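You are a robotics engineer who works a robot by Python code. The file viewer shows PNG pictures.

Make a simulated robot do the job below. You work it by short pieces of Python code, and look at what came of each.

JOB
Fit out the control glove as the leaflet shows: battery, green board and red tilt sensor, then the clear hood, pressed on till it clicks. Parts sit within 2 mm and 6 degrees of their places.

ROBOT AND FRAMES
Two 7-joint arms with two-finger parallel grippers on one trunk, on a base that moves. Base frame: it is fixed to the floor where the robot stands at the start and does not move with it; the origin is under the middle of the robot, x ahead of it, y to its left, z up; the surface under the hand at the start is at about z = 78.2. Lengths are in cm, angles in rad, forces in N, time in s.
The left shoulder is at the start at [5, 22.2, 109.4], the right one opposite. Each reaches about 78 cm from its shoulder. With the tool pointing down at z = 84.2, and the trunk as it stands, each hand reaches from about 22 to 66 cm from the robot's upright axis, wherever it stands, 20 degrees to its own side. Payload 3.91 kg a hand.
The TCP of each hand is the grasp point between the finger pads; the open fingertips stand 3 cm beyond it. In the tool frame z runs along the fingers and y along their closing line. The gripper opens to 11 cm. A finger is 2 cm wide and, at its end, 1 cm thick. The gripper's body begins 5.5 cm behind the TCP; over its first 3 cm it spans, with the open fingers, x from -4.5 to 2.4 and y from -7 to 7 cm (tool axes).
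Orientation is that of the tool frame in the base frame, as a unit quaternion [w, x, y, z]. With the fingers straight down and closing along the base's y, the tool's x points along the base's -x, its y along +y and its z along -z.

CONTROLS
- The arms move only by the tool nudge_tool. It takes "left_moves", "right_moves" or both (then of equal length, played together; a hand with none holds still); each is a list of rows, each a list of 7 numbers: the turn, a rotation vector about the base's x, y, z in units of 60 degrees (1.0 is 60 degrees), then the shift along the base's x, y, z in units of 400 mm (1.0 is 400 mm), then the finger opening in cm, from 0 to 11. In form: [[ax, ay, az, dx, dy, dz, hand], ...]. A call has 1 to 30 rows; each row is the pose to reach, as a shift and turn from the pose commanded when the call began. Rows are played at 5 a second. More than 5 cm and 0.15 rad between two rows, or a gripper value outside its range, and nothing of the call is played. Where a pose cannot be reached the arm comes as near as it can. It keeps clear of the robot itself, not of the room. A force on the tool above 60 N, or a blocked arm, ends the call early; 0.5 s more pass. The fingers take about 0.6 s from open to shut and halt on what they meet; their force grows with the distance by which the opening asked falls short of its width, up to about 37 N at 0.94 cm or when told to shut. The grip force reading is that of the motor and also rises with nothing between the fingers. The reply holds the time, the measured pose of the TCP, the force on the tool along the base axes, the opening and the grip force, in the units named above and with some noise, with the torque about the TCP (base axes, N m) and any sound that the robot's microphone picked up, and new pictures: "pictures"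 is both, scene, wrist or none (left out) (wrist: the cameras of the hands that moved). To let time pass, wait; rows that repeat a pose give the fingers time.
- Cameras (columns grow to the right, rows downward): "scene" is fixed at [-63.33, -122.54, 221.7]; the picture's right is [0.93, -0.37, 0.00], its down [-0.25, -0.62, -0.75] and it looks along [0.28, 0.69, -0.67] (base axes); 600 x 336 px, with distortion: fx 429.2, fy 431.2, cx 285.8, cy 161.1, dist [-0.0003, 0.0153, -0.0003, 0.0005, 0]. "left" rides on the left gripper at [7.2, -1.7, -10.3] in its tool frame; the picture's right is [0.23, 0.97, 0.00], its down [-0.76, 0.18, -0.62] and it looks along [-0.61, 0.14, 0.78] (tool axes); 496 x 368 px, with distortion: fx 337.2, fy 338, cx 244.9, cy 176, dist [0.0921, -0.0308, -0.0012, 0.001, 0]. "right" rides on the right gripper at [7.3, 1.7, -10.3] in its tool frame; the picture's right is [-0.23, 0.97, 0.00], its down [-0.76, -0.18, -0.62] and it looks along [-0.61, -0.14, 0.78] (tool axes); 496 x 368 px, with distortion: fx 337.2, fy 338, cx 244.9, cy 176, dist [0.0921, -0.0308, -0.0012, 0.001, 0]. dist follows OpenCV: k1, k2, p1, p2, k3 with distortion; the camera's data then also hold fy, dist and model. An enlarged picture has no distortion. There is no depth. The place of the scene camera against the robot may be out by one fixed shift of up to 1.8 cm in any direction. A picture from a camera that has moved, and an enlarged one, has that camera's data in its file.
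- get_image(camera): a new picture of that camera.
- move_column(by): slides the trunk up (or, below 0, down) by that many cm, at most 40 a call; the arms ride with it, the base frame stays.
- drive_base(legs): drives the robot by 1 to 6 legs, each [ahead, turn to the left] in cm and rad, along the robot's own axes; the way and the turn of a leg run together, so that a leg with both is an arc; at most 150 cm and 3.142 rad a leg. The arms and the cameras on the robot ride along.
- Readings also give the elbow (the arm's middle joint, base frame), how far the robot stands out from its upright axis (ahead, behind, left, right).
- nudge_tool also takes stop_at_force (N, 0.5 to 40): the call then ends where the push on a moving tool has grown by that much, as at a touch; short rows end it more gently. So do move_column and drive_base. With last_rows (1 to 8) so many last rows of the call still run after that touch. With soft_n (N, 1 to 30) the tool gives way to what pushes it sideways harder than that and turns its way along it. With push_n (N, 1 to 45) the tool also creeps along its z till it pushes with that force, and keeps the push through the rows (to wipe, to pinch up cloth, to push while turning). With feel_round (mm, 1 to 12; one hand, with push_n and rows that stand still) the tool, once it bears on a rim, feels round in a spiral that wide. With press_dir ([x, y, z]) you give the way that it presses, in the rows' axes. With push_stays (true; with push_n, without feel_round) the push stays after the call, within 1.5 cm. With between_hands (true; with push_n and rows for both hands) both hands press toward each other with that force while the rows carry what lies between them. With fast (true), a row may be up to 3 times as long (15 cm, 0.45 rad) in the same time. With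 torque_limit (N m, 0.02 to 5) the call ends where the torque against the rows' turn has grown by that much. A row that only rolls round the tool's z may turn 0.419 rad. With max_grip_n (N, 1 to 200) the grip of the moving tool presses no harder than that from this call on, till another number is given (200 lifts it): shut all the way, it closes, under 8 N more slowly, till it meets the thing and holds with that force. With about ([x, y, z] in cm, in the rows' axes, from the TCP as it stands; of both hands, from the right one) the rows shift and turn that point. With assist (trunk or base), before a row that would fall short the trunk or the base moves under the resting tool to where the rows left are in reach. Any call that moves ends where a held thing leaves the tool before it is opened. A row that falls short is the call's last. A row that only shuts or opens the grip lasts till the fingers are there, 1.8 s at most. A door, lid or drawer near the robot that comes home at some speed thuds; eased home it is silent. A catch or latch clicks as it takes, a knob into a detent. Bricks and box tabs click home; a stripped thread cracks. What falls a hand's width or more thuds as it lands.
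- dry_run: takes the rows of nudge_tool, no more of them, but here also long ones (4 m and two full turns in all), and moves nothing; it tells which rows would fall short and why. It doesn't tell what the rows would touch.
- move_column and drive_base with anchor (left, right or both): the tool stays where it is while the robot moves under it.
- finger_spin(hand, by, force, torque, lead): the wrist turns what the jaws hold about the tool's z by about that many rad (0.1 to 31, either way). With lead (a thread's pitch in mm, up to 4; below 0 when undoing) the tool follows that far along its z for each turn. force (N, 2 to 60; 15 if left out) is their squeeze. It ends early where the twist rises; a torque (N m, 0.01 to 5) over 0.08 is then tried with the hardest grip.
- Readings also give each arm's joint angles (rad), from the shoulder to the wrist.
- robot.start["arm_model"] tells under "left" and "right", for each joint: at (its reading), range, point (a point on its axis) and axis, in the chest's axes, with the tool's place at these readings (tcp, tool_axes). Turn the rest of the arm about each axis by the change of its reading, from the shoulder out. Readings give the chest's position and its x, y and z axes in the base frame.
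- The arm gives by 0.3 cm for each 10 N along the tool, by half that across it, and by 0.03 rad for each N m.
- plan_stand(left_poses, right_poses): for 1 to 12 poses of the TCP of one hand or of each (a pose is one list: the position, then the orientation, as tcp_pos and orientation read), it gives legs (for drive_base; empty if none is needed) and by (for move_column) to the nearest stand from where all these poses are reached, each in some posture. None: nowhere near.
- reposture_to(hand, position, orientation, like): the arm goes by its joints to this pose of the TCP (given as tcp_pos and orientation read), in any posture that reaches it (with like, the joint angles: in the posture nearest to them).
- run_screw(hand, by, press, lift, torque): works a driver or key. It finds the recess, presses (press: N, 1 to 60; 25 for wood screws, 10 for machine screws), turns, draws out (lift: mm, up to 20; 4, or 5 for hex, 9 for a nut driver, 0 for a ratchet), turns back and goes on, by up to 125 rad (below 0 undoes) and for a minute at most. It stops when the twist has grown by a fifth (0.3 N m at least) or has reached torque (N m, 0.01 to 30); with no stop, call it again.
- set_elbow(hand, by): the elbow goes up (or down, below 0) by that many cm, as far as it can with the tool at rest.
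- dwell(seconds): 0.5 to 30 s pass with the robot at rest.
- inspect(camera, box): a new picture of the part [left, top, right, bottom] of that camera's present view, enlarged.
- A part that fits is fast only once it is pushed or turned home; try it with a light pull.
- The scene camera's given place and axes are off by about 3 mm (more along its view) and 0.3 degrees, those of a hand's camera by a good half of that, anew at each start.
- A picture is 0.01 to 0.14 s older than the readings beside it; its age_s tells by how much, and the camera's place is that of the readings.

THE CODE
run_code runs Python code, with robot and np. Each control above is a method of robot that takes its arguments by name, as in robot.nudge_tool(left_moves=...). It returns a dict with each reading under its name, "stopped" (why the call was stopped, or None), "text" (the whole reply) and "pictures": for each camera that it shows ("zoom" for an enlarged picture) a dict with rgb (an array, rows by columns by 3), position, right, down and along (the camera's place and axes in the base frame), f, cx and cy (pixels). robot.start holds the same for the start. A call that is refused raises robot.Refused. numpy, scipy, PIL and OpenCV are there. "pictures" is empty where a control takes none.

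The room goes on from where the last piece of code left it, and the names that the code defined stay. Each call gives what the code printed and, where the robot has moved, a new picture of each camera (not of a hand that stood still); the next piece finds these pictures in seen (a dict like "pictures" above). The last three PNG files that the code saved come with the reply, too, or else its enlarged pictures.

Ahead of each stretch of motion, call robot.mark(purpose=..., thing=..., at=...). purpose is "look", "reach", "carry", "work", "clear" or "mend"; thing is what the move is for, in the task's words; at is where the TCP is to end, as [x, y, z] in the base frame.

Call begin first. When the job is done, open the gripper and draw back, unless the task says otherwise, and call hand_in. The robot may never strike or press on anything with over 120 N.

Request:
begin()

```text
The code runs in /workdir/runs/start0.
clock: 0.0
left_tcp_pos: [34.16, 1.59, 108.72]
left_orientation: [0.0, 0.001, 1.0, 0.001]
left_wrist_force: [0.1, 0.0, -0.3]
left_wrist_torque: [-0.02, 0.03, 0.0]
left_gripper_width: 11.0
left_gripper_force: 0.0
left_joint angles: [1.789, 0.262, -1.182, 1.773, -1.253, 1.951, -1.527]
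left_elbow: [33.24, 28.16, 116.48]
right_tcp_pos: [33.96, -31.91, 113.48]
right_orientation: [0.0, -0.001, 1.0, 0.0]
right_wrist_force: [0.6, 0.3, -0.6]
right_wrist_torque: [0.0, 0.01, 0.0]
right_gripper_width: 10.98
right_gripper_force: 0.1
right_joint angles: [-0.113, 2.217, 0.525, 1.859, -0.846, 1.689, -2.595]
right_elbow: [9.08, -45.35, 127.68]
trunk travel left (down, up): [-33.6, 14.7]
robot x, y, heading: [0.07, -0.0, -0.001]
stands out: [40.1, 29.3, 34.1, 52.8]
chest position: [-0.04, 0.1, 109.41]
chest axes: [[1.0, 0.0, 0.0], [0.0, 1.0, 0.0], [0.0, 0.0, 1.0]]
at 0 s; pictures: scene, right, left
```

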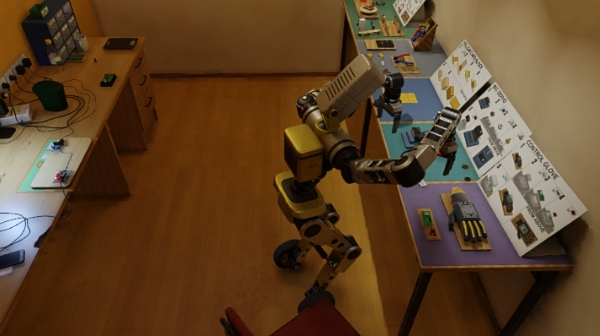

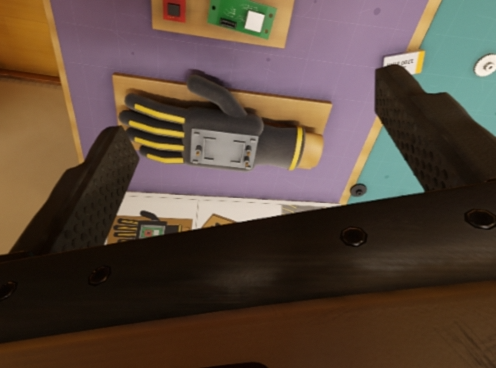

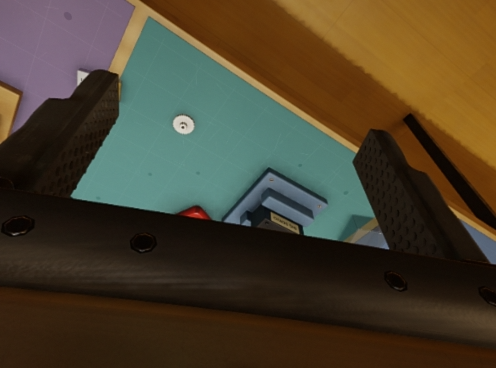

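```python
from PIL import Image
import cv2
print(robot.start.keys())
def sv(im,name,s=1):
    I=Image.fromarray(im)
    if s!=1: I=I.resize((int(I.width*s),int(I.height*s)),Image.LANCZOS)
    I.save(name)
r=robot.inspect(camera='scene',box=[470,130,595,260]); z=r['pictures']['zoom']; print(z['rgb'].shape,{k:v for k,v in z.items() if k!='rgb'}); sv(z['rgb'],'a.png')
zleaf=z
r=robot.inspect(camera='scene',box=[405,175,505,260]); z=r['pictures']['zoom']; sv(z['rgb'],'b.png')
zwork=z
r=robot.inspect(camera='right',box=[100,0,350,200]); z=r['pictures']['zoom']; sv(z['rgb'],'c.png')
zr0=z
print(r['text'])
```

```text
dict_keys(['stopped', 'text', 'clock', 'left_tcp_pos', 'left_orientation', 'left_wrist_force', 'left_wrist_torque', 'left_gripper_width', 'left_gripper_force', 'left_joint angles', 'left_elbow', 'right_tcp_pos', 'right_orientation', 'right_wrist_force', 'right_wrist_torque', 'right_gripper_width', 'right_gripper_force', 'right_joint angles', 'right_elbow', 'trunk travel left (down, up)', 'robot x, y, heading', 'stands out', 'chest position', 'chest axes', 'pictures', 'arm_model'])
(332, 600, 3) {'position': array([ -63.33, -122.54,  221.7 ]), 'right': array([ 0.9276, -0.3736,  0.    ]), 'down': array([-0.2491, -0.6185, -0.7453]), 'along': array([ 0.2785,  0.6913, -0.6667]), 'f': 1102.1, 'cx': -211.0, 'cy': 79.3, 'age_s': 0.086}
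1.89 times; it has an f, cx and cy of its own
at 0 s; pictures: a.png, b.png, c.png
```

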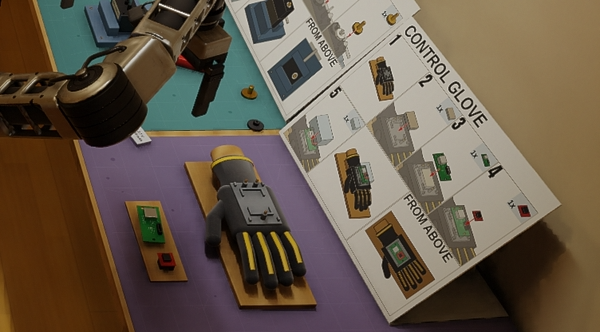

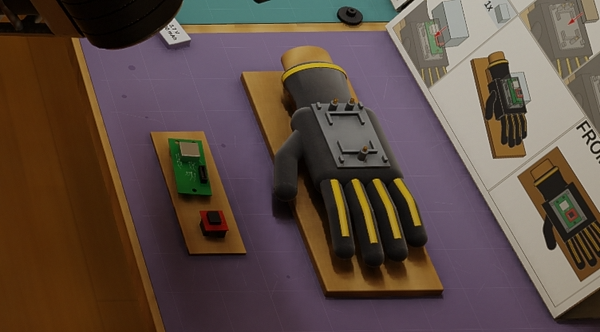

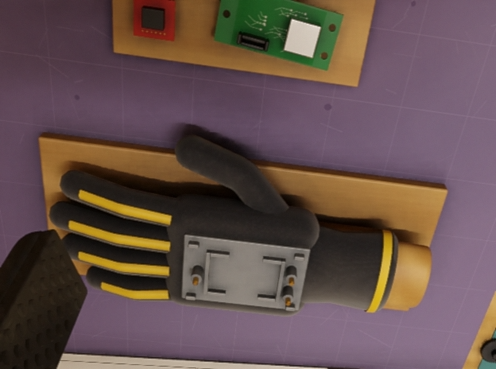

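```python
def zoom(cam,box):
    r=robot.inspect(camera=cam,box=box); return r['pictures']['zoom']
Z={}
Z['l1']=zoom('scene',[470,130,570,186]); sv(Z['l1']['rgb'],'a.png',2)
Z['l2']=zoom('scene',[495,175,595,231]); sv(Z['l2']['rgb'],'b.png',2)
Z['l3']=zoom('scene',[470,200,570,256]); sv(Z['l3']['rgb'],'c.png',2)
```

```text
at 0 s; pictures: a.png, b.png, c.png
```

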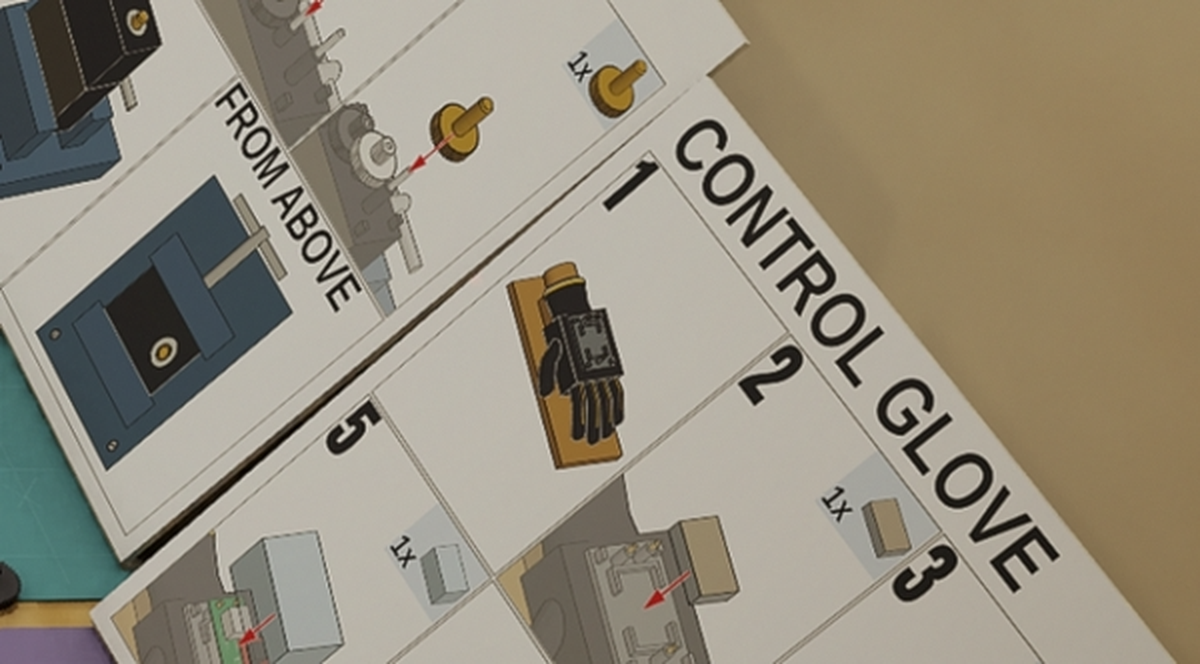

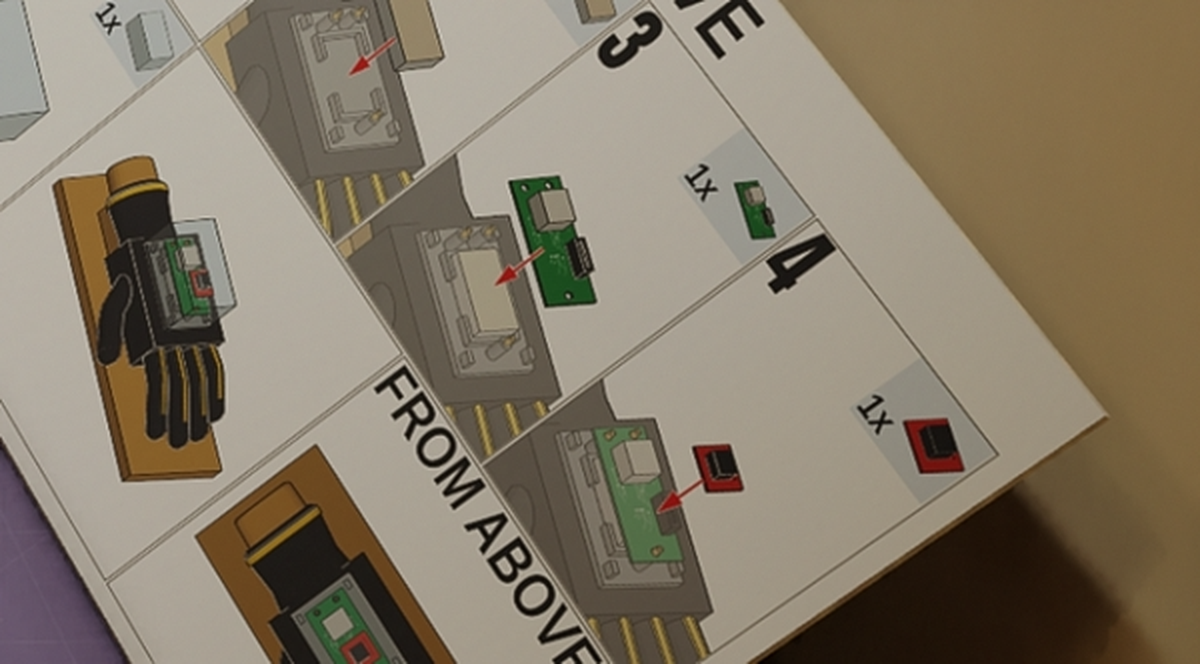

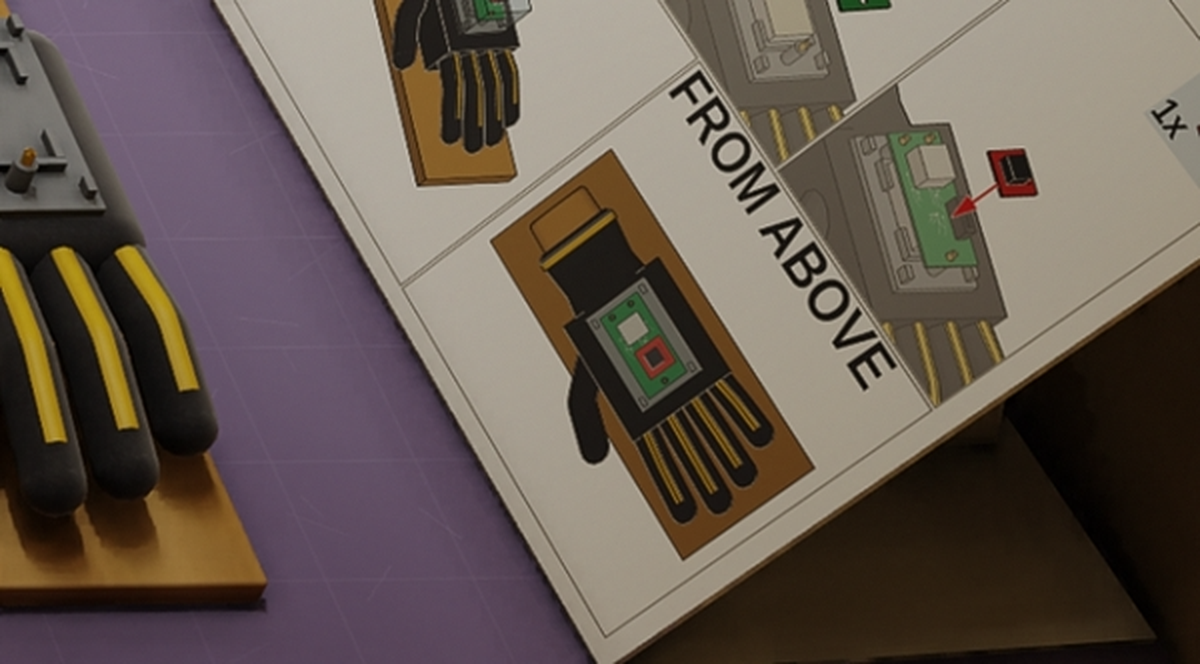

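```python
Z['s1']=zoom('scene',[370,110,495,200]); sv(Z['s1']['rgb'],'a.png',2)
Z['s2']=zoom('scene',[340,40,470,130]); sv(Z['s2']['rgb'],'b.png',2)
Z['s3']=zoom('scene',[390,170,560,275]); sv(Z['s3']['rgb'],'c.png',2)
```

```text
at 0 s; pictures: a.png, b.png, c.png
```

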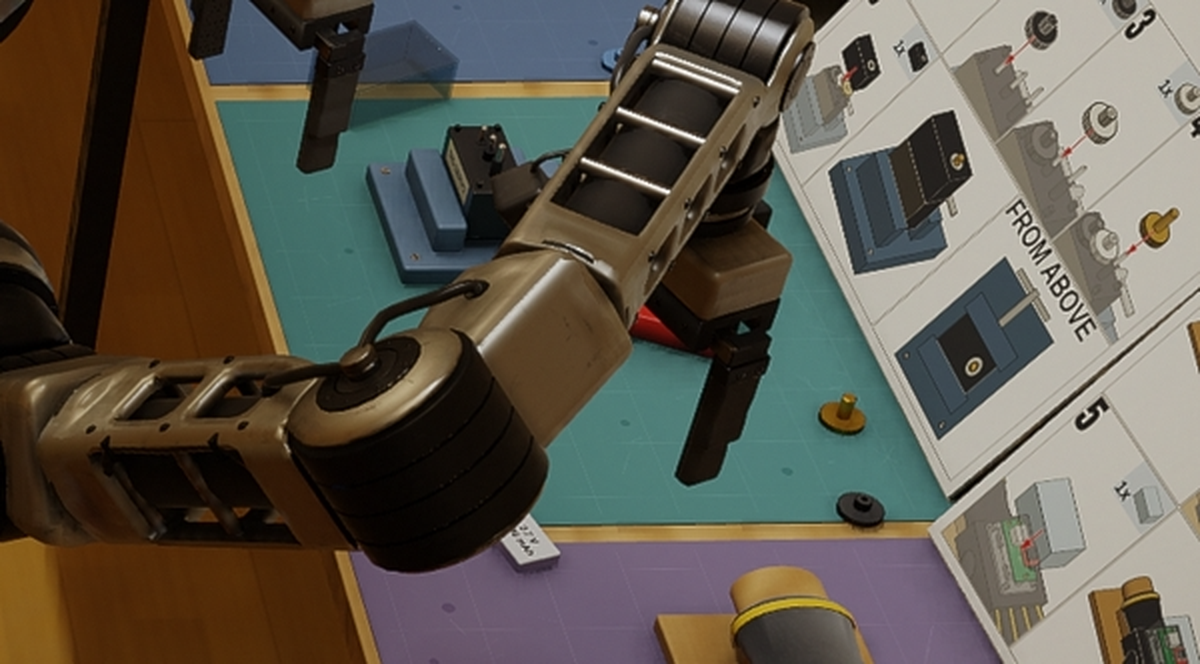

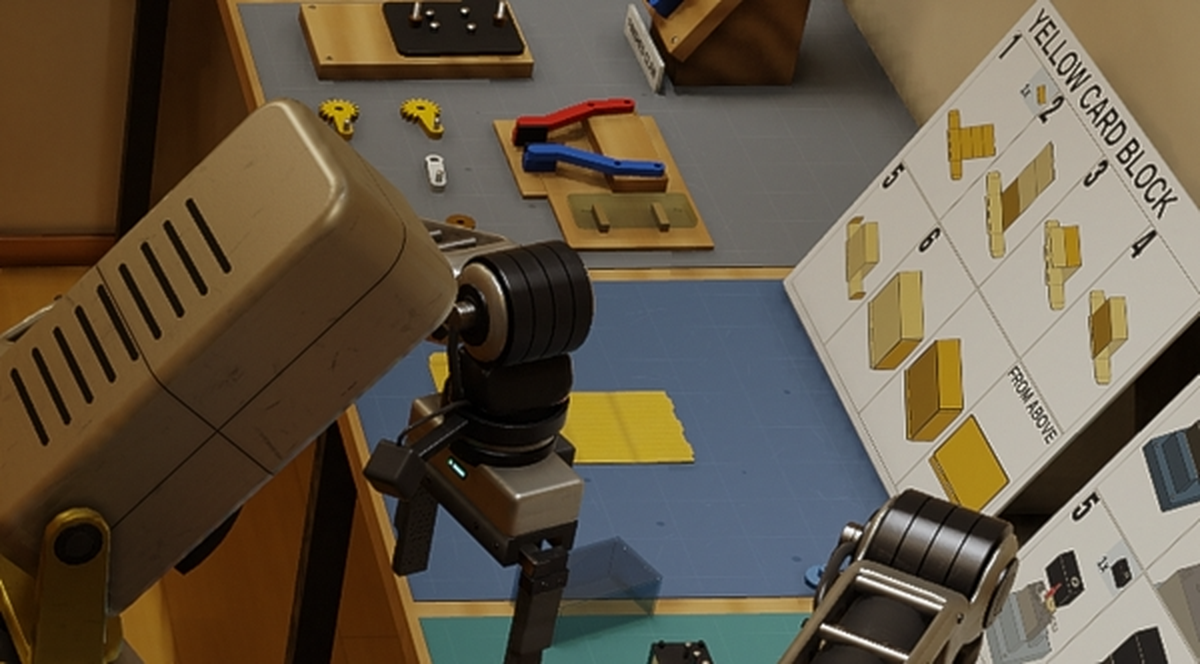

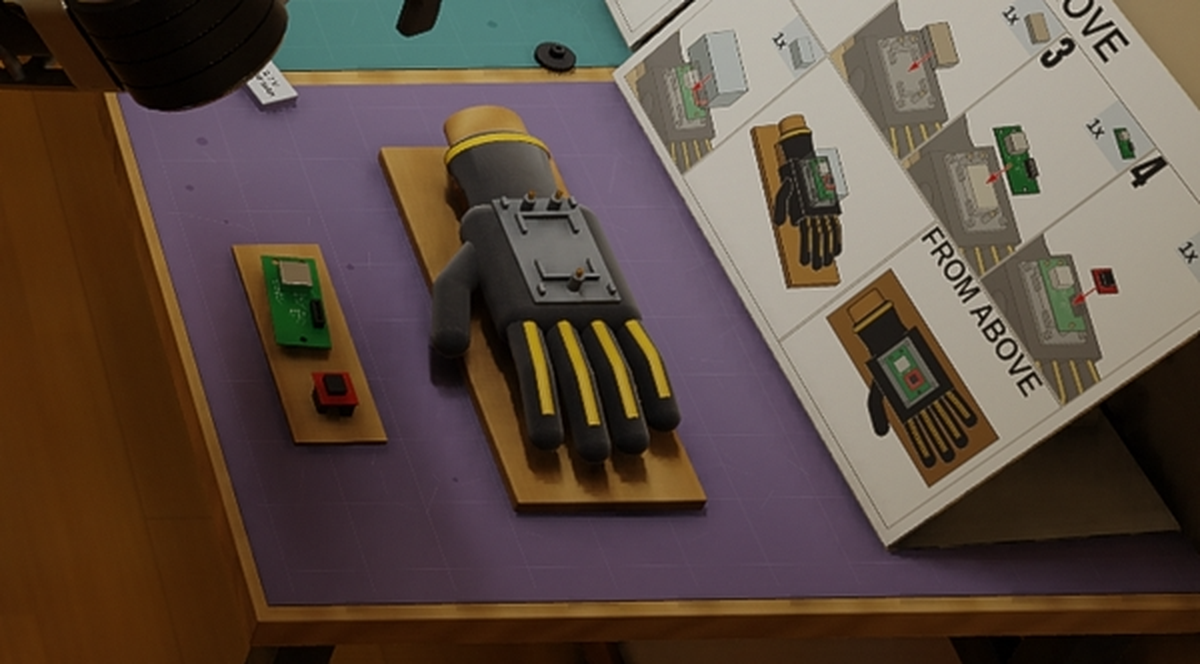

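```python
Z['L1']=zoom('left',[0,0,300,230]); sv(Z['L1']['rgb'],'a.png',2)
Z['R1']=zoom('right',[250,0,496,200]); sv(Z['R1']['rgb'],'b.png',2)
Z['R2']=zoom('right',[30,0,300,230]); sv(Z['R2']['rgb'],'c.png',2)
```

```text
at 0 s; pictures: a.png, b.png, c.png
```

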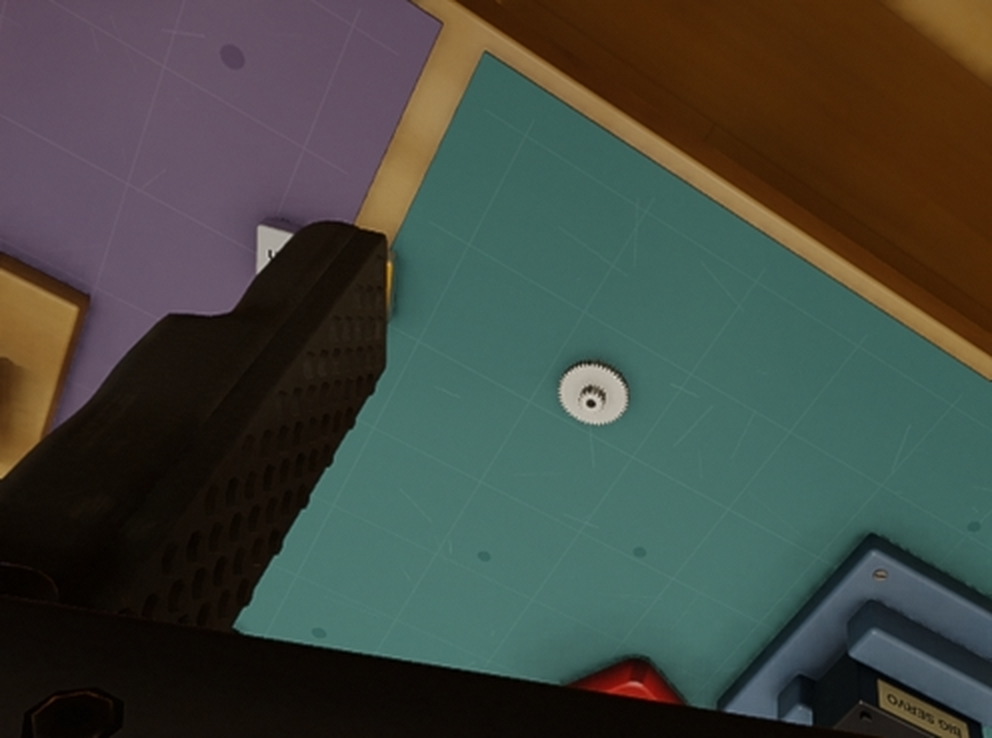

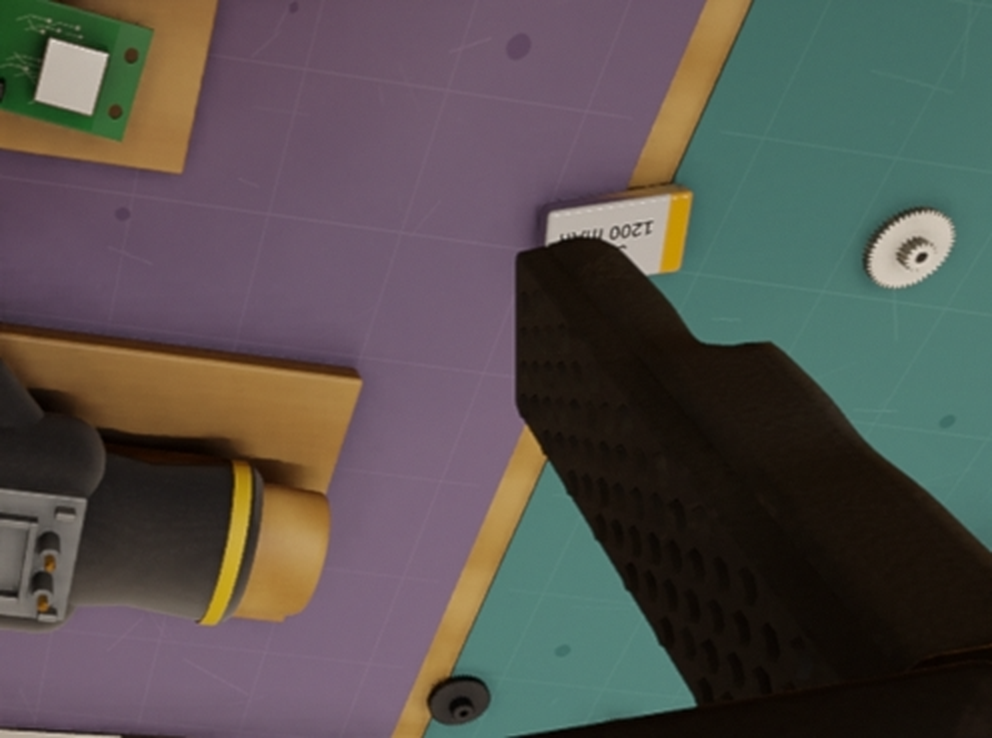

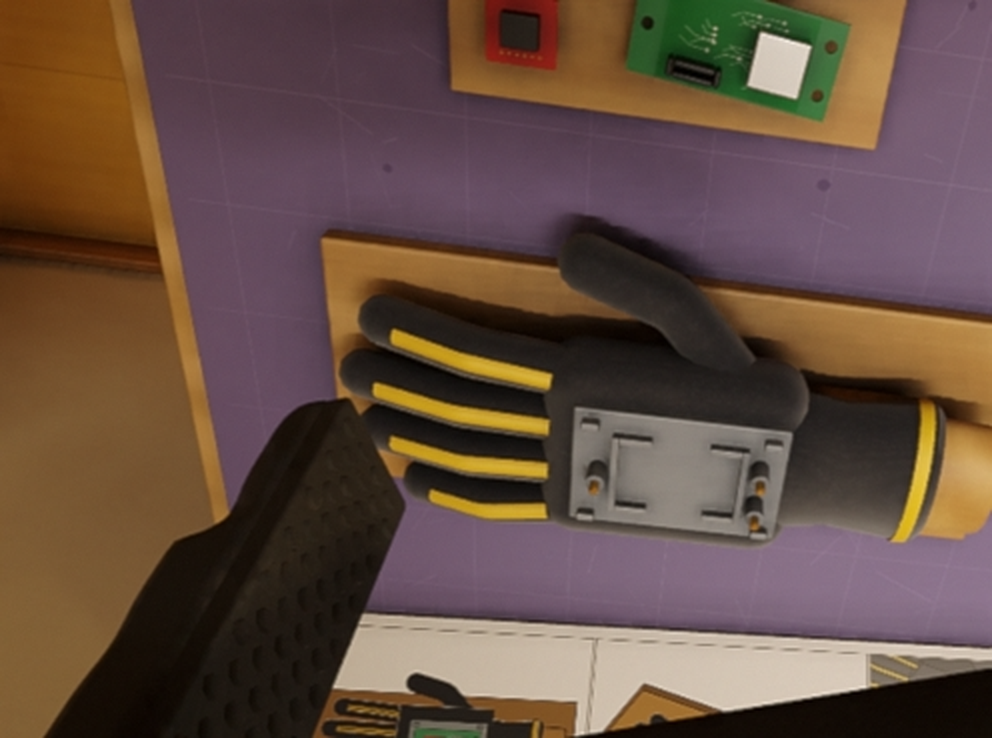

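```python
Z['h1']=zoom('scene',[395,105,425,135]); sv(Z['h1']['rgb'],'a.png',2)
Z['h2']=zoom('left',[320,190,420,264]); sv(Z['h2']['rgb'],'b.png',2)
def ray(p,u,v):
    if 'dist' in p and p.get('dist') is not None:
        K=np.array([[p['f'],0,p['cx']],[0,p.get('fy',p['f']),p['cy']],[0,0,1.]])
        x,y=cv2.undistortPoints(np.array([[[u,v]]],float),K,np.array(p['dist'],float))[0,0]
    else:
        x=(u-p['cx'])/p['f']; y=(v-p['cy'])/p.get('fy',p['f'])
    d=x*np.array(p['right'])+y*np.array(p['down'])+np.array(p['along'])
    return np.array(p['position'],float),d/np.linalg.norm(d)
def onz(p,u,v,z,s=1):
    if s!=1: u=(u+.5)/s-.5; v=(v+.5)/s-.5
    o,d=ray(p,u,v); return o+d*(z-o[2])/d[2]
def proj(p,X):
    X=np.atleast_2d(X)-np.array(p['position'])
    c=np.stack([X@np.array(p['right']),X@np.array(p['down']),X@np.array(p['along'])],1)
    K=np.array([[p['f'],0,p['cx']],[0,p.get('fy',p['f']),p['cy']],[0,0,1.]])
    d=np.array(p['dist'],float) if p.get('dist') is not None else np.zeros(5)
    return cv2.projectPoints(c,np.zeros(3),np.zeros(3),K,d)[0][:,0]
def tri(*obs):
    A=np.zeros((3,3));b=np.zeros(3);R=[]
    for o_ in obs:
        p,u,v=o_[:3]; s=o_[3] if len(o_)>3 else 1
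        o,d=ray(p,(u+.5)/s-.5,(v+.5)/s-.5); M=np.eye(3)-np.outer(d,d);A+=M;b+=M@o;R.append((o,M))
    X=np.linalg.solve(A,b); return X,[round(float(np.linalg.norm(M@(X-o))),3) for o,M in R]
np.set_printoptions(precision=3,suppress=True,linewidth=150)
for k in ['scene','right','left']:
    print({a:b for a,b in robot.start['pictures'][k].items() if a!='rgb'})
T=78.2
print('gear',tri((Z['L1'],593,393,2),(Z['R1'],909,249,2)))
print('spot',tri((Z['L1'],232,56,2),(Z['R1'],518,46,2)),onz(Z['s3'],202,141,T,2))
print('spot2',onz(Z['R1'],123,213,T,2),onz(Z['s3'],350,267,T,2))
print('table edge',onz(Z['s3'],270,605,T,2),onz(Z['s3'],118,95,T,2),onz(Z['s1'],213,100,T,2))
print('table edge L',onz(Z['L1'],486,52,T,2),onz(Z['L1'],990,380,T,2))
print('battery',[onz(Z['R1'],u,v,T+.8,2) for u,v in [(548,210),(692,190),(680,270)]])
print('hood',[onz(Z['s1'],u,v,T,2) for u,v in [(450,98),(350,130)]])
```

```text
{'position': array([ -63.33, -122.54,  221.7 ]), 'right': array([ 0.928, -0.374,  0.   ]), 'down': array([-0.249, -0.619, -0.745]), 'along': array([ 0.279,  0.691, -0.667]), 'f': 429.2, 'cx': 285.8, 'cy': 161.1, 'fy': 431.2, 'dist': array([-0.   ,  0.015, -0.   ,  0.001,  0.   ]), 'model': 'radial', 'age_s': 0.086}
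{'position': array([ 26.65, -30.03, 123.72]), 'right': array([ 0.228,  0.974, -0.001]), 'down': array([ 0.761, -0.178,  0.624]), 'along': array([ 0.608, -0.143, -0.781]), 'f': 337.2, 'cx': 244.9, 'cy': 176.0, 'fy': 338.0, 'dist': array([ 0.092, -0.031, -0.001,  0.001,  0.   ]), 'model': 'radial', 'age_s': 0.041}
{'position': array([ 26.82,  -0.09, 118.98]), 'right': array([-0.226,  0.974, -0.001]), 'down': array([0.762, 0.177, 0.622]), 'along': array([ 0.606,  0.14 , -0.783]), 'f': 337.2, 'cx': 244.9, 'cy': 176.0, 'fy': 338.0, 'dist': array([ 0.092, -0.031, -0.001,  0.001,  0.   ]), 'model': 'radial', 'age_s': 0.033}
gear (array([51.188, -3.08 , 78.421]), [0.15, 0.15])
spot (array([ 40.991, -16.864,  77.974]), [0.136, 0.136]) [ 42.788 -15.617  78.2  ]
spot2 [ 43.272 -30.768  78.2  ] [ 45.328 -29.779  78.2  ]
table edge [ 23.646 -51.018  78.2  ] [39.732 -9.271 78.2  ] [56.844 35.572 78.2  ]
table edge L [38.939 -8.233 78.2  ] [47.133 12.949 78.2  ]
battery [array([ 46.295, -16.139,  79.   ]), array([ 46.719, -11.255,  79.   ]), array([ 49.646, -11.434,  79.   ])]
hood [array([73.461, 29.148, 78.2  ]), array([64.316, 28.582, 78.2  ])]
at 0 s; pictures: a.png, b.png
```

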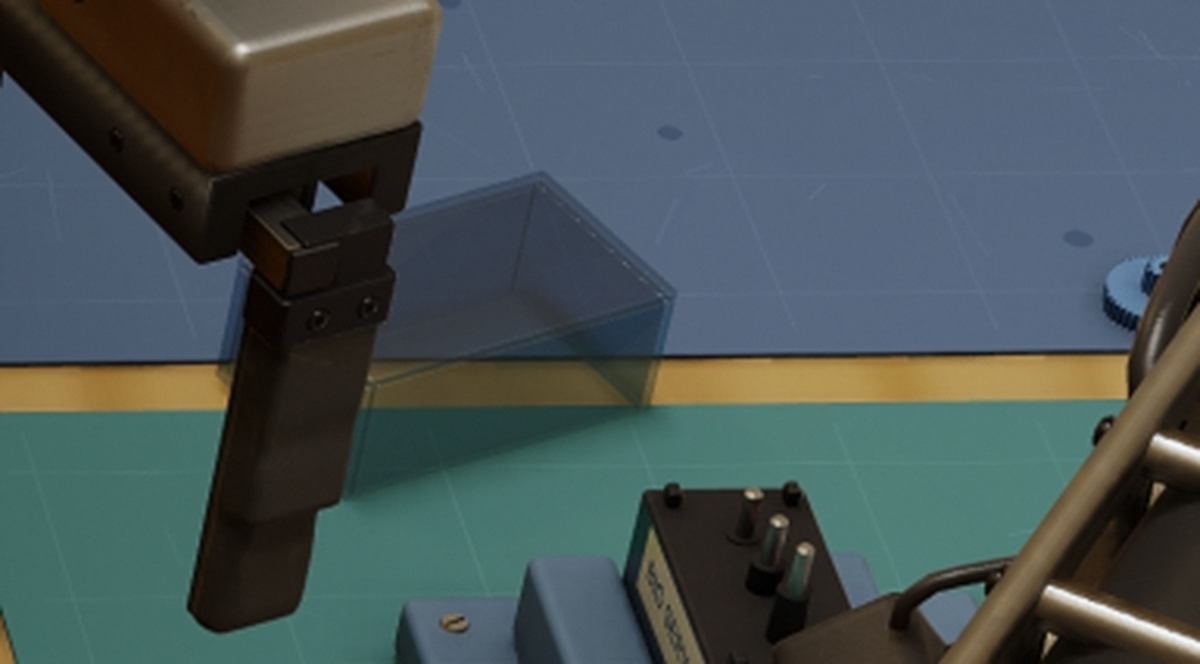

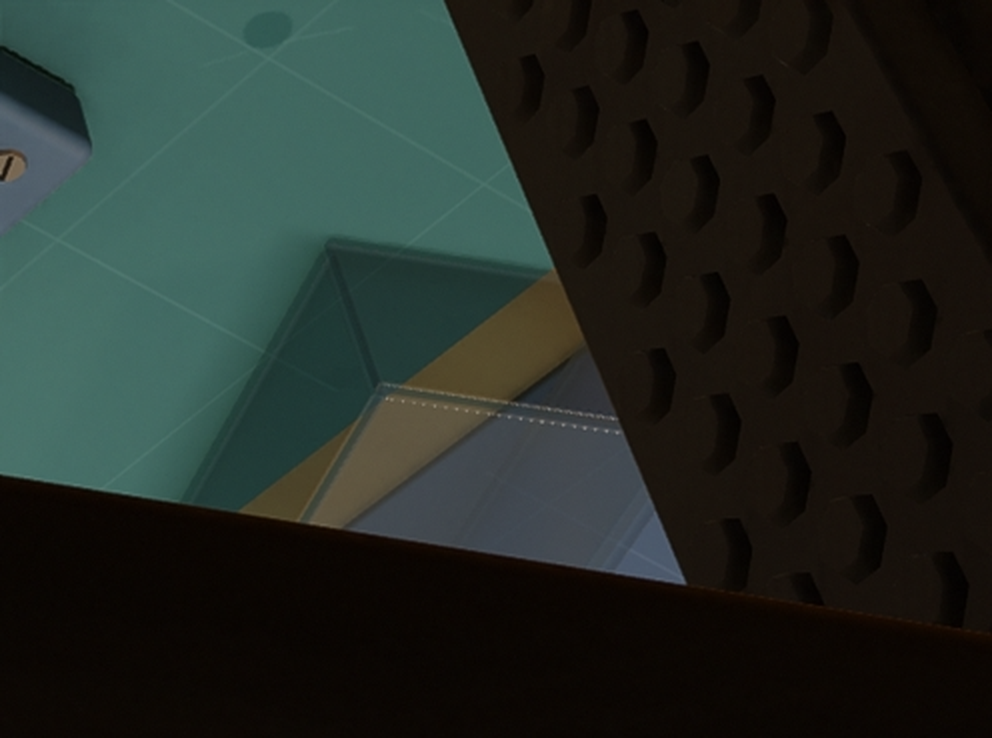

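```python
Z['gs']=zoom('scene',[448,196,493,221]); sv(Z['gs']['rgb'],'a.png',2)
Z['gr']=zoom('right',[182,118,265,180]); sv(Z['gr']['rgb'],'b.png',2)
Z['ps']=zoom('scene',[402,206,460,238]); sv(Z['ps']['rgb'],'c.png',2)
print(Z['gs']['f'],Z['gr']['f'],Z['ps']['f'])
```

```text
5710.9 2017.3 4450.1
at 0 s; pictures: a.png, b.png, c.png
```

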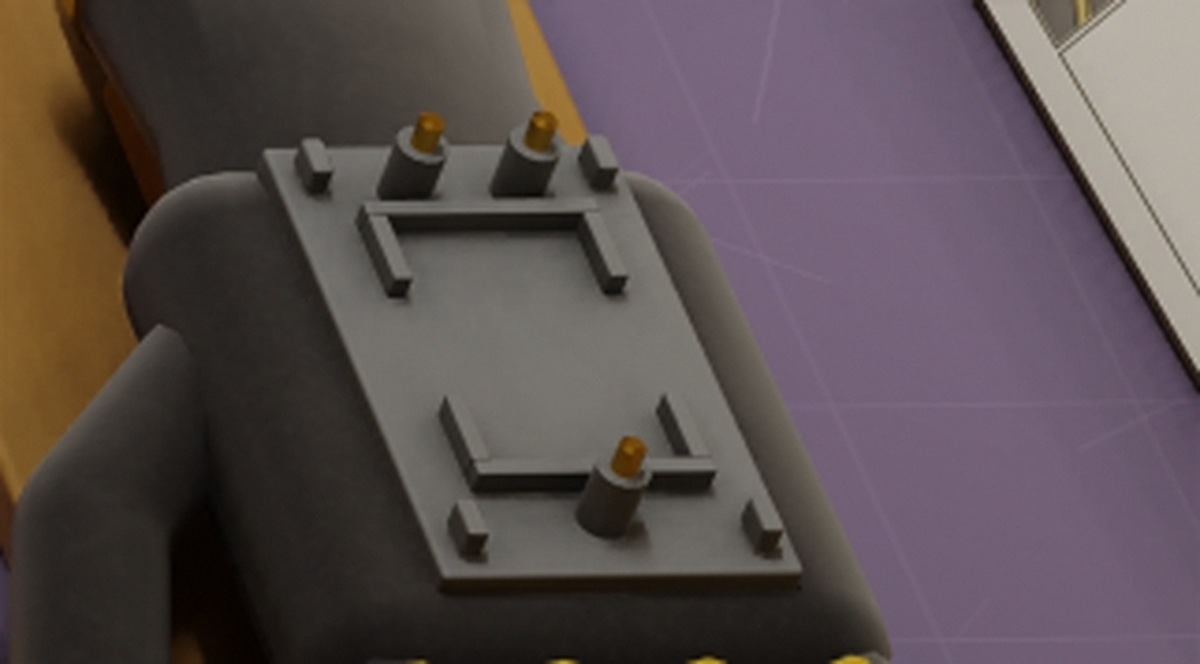

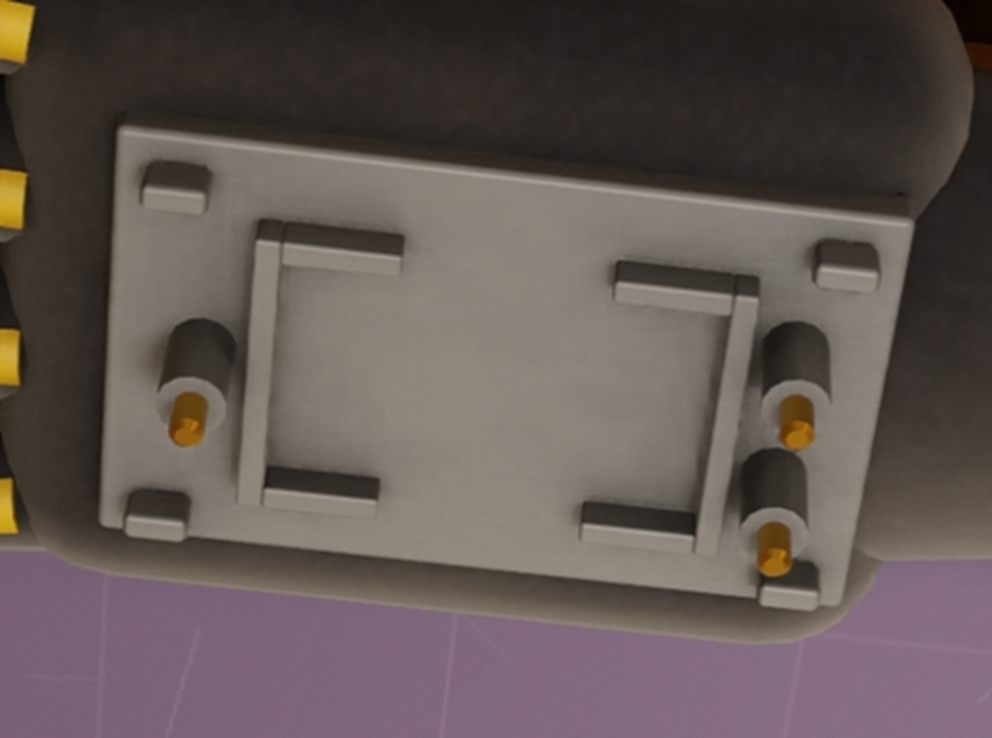

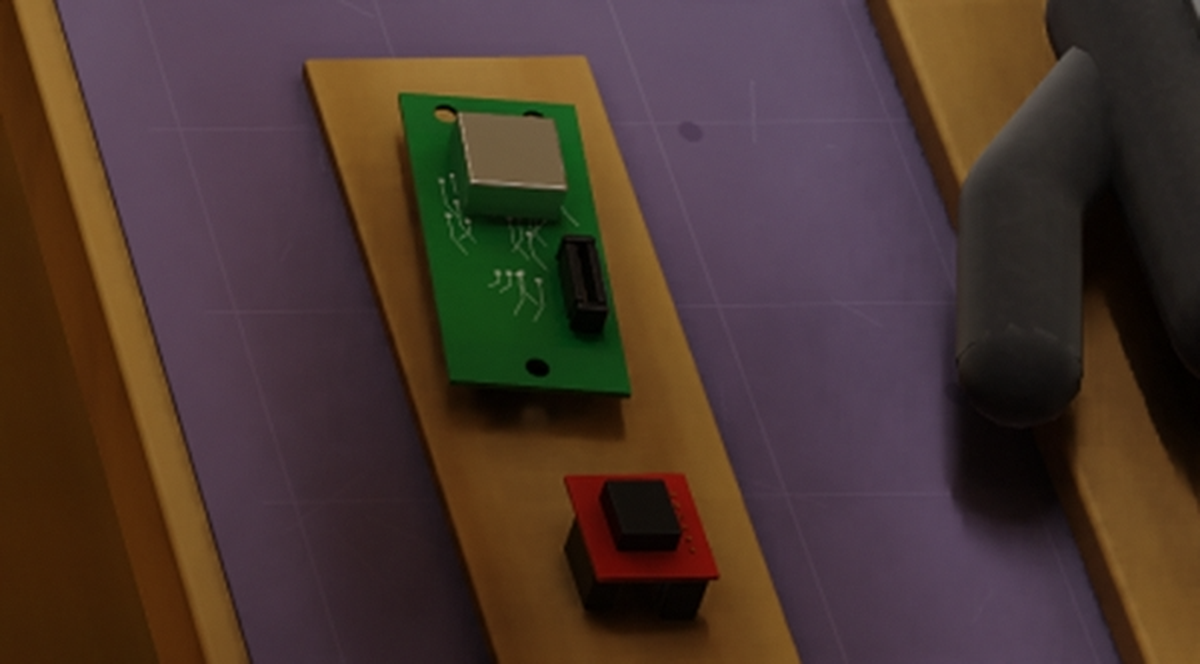

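```python
Z['br']=zoom('right',[203,0,283,60]); sv(Z['br']['rgb'],'a.png',2)
Z['sr']=zoom('right',[145,0,205,45]); sv(Z['sr']['rgb'],'b.png',2)
Z['ss']=zoom('scene',[420,225,446,240]); 
im=(255*(Z['ss']['rgb']/255.)**0.5).astype(np.uint8); sv(im,'c.png',2)
```

```text
at 0 s; pictures: a.png, b.png, c.png
```

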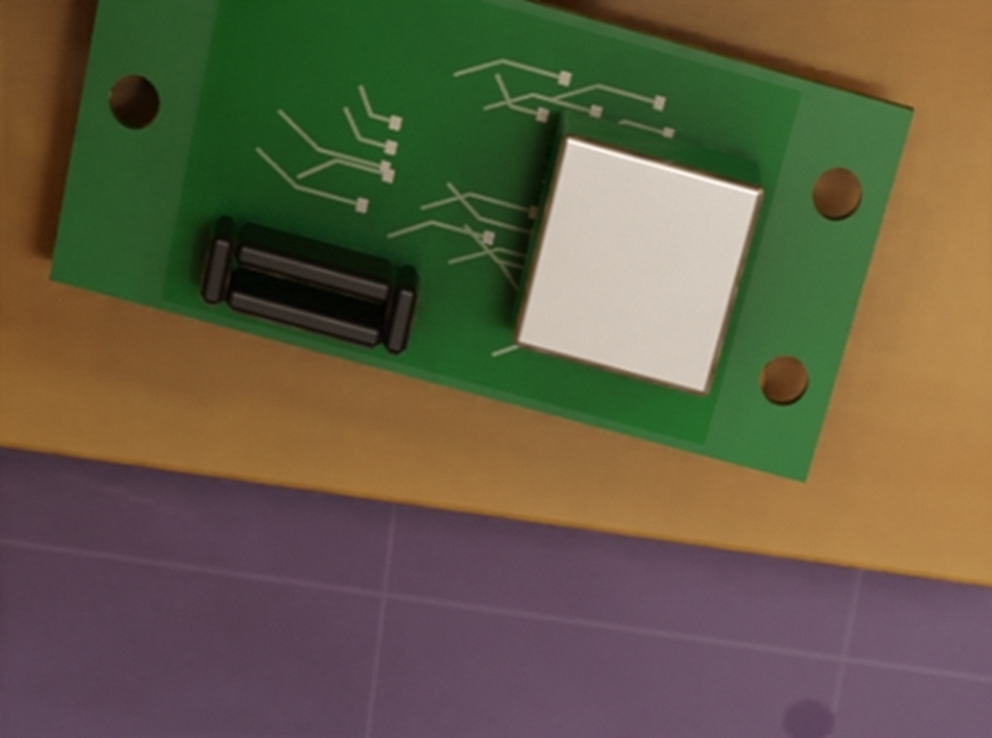

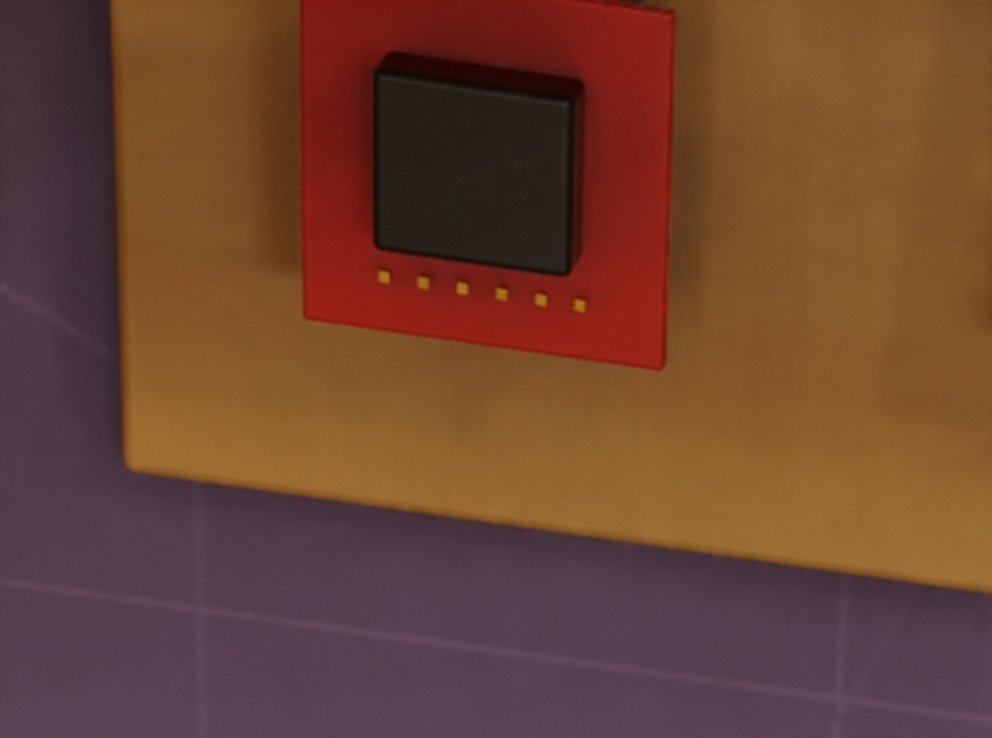

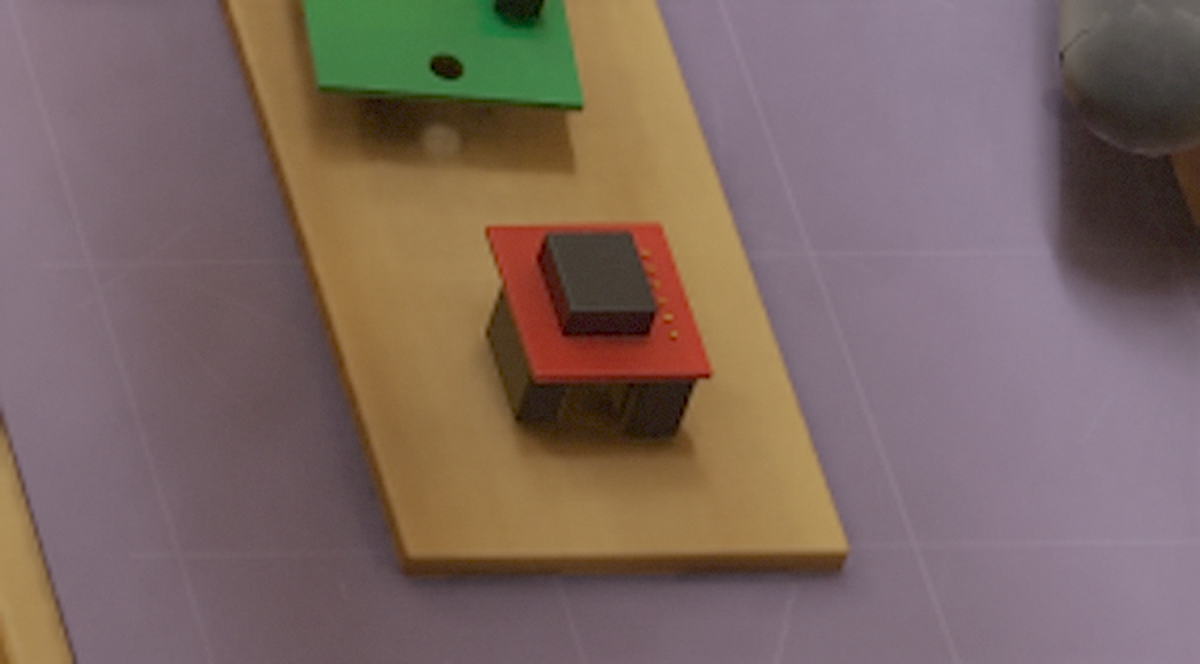

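```python
a=zoom('scene',[533,203,565,231]); sv(a['rgb'],'a.png',2)
a=zoom('scene',[510,219,538,241]); sv(a['rgb'],'b.png',2)
a=zoom('scene',[510,165,552,191]); sv(a['rgb'],'c.png',2)
```

```text
at 0 s; pictures: a.png, b.png, c.png
```

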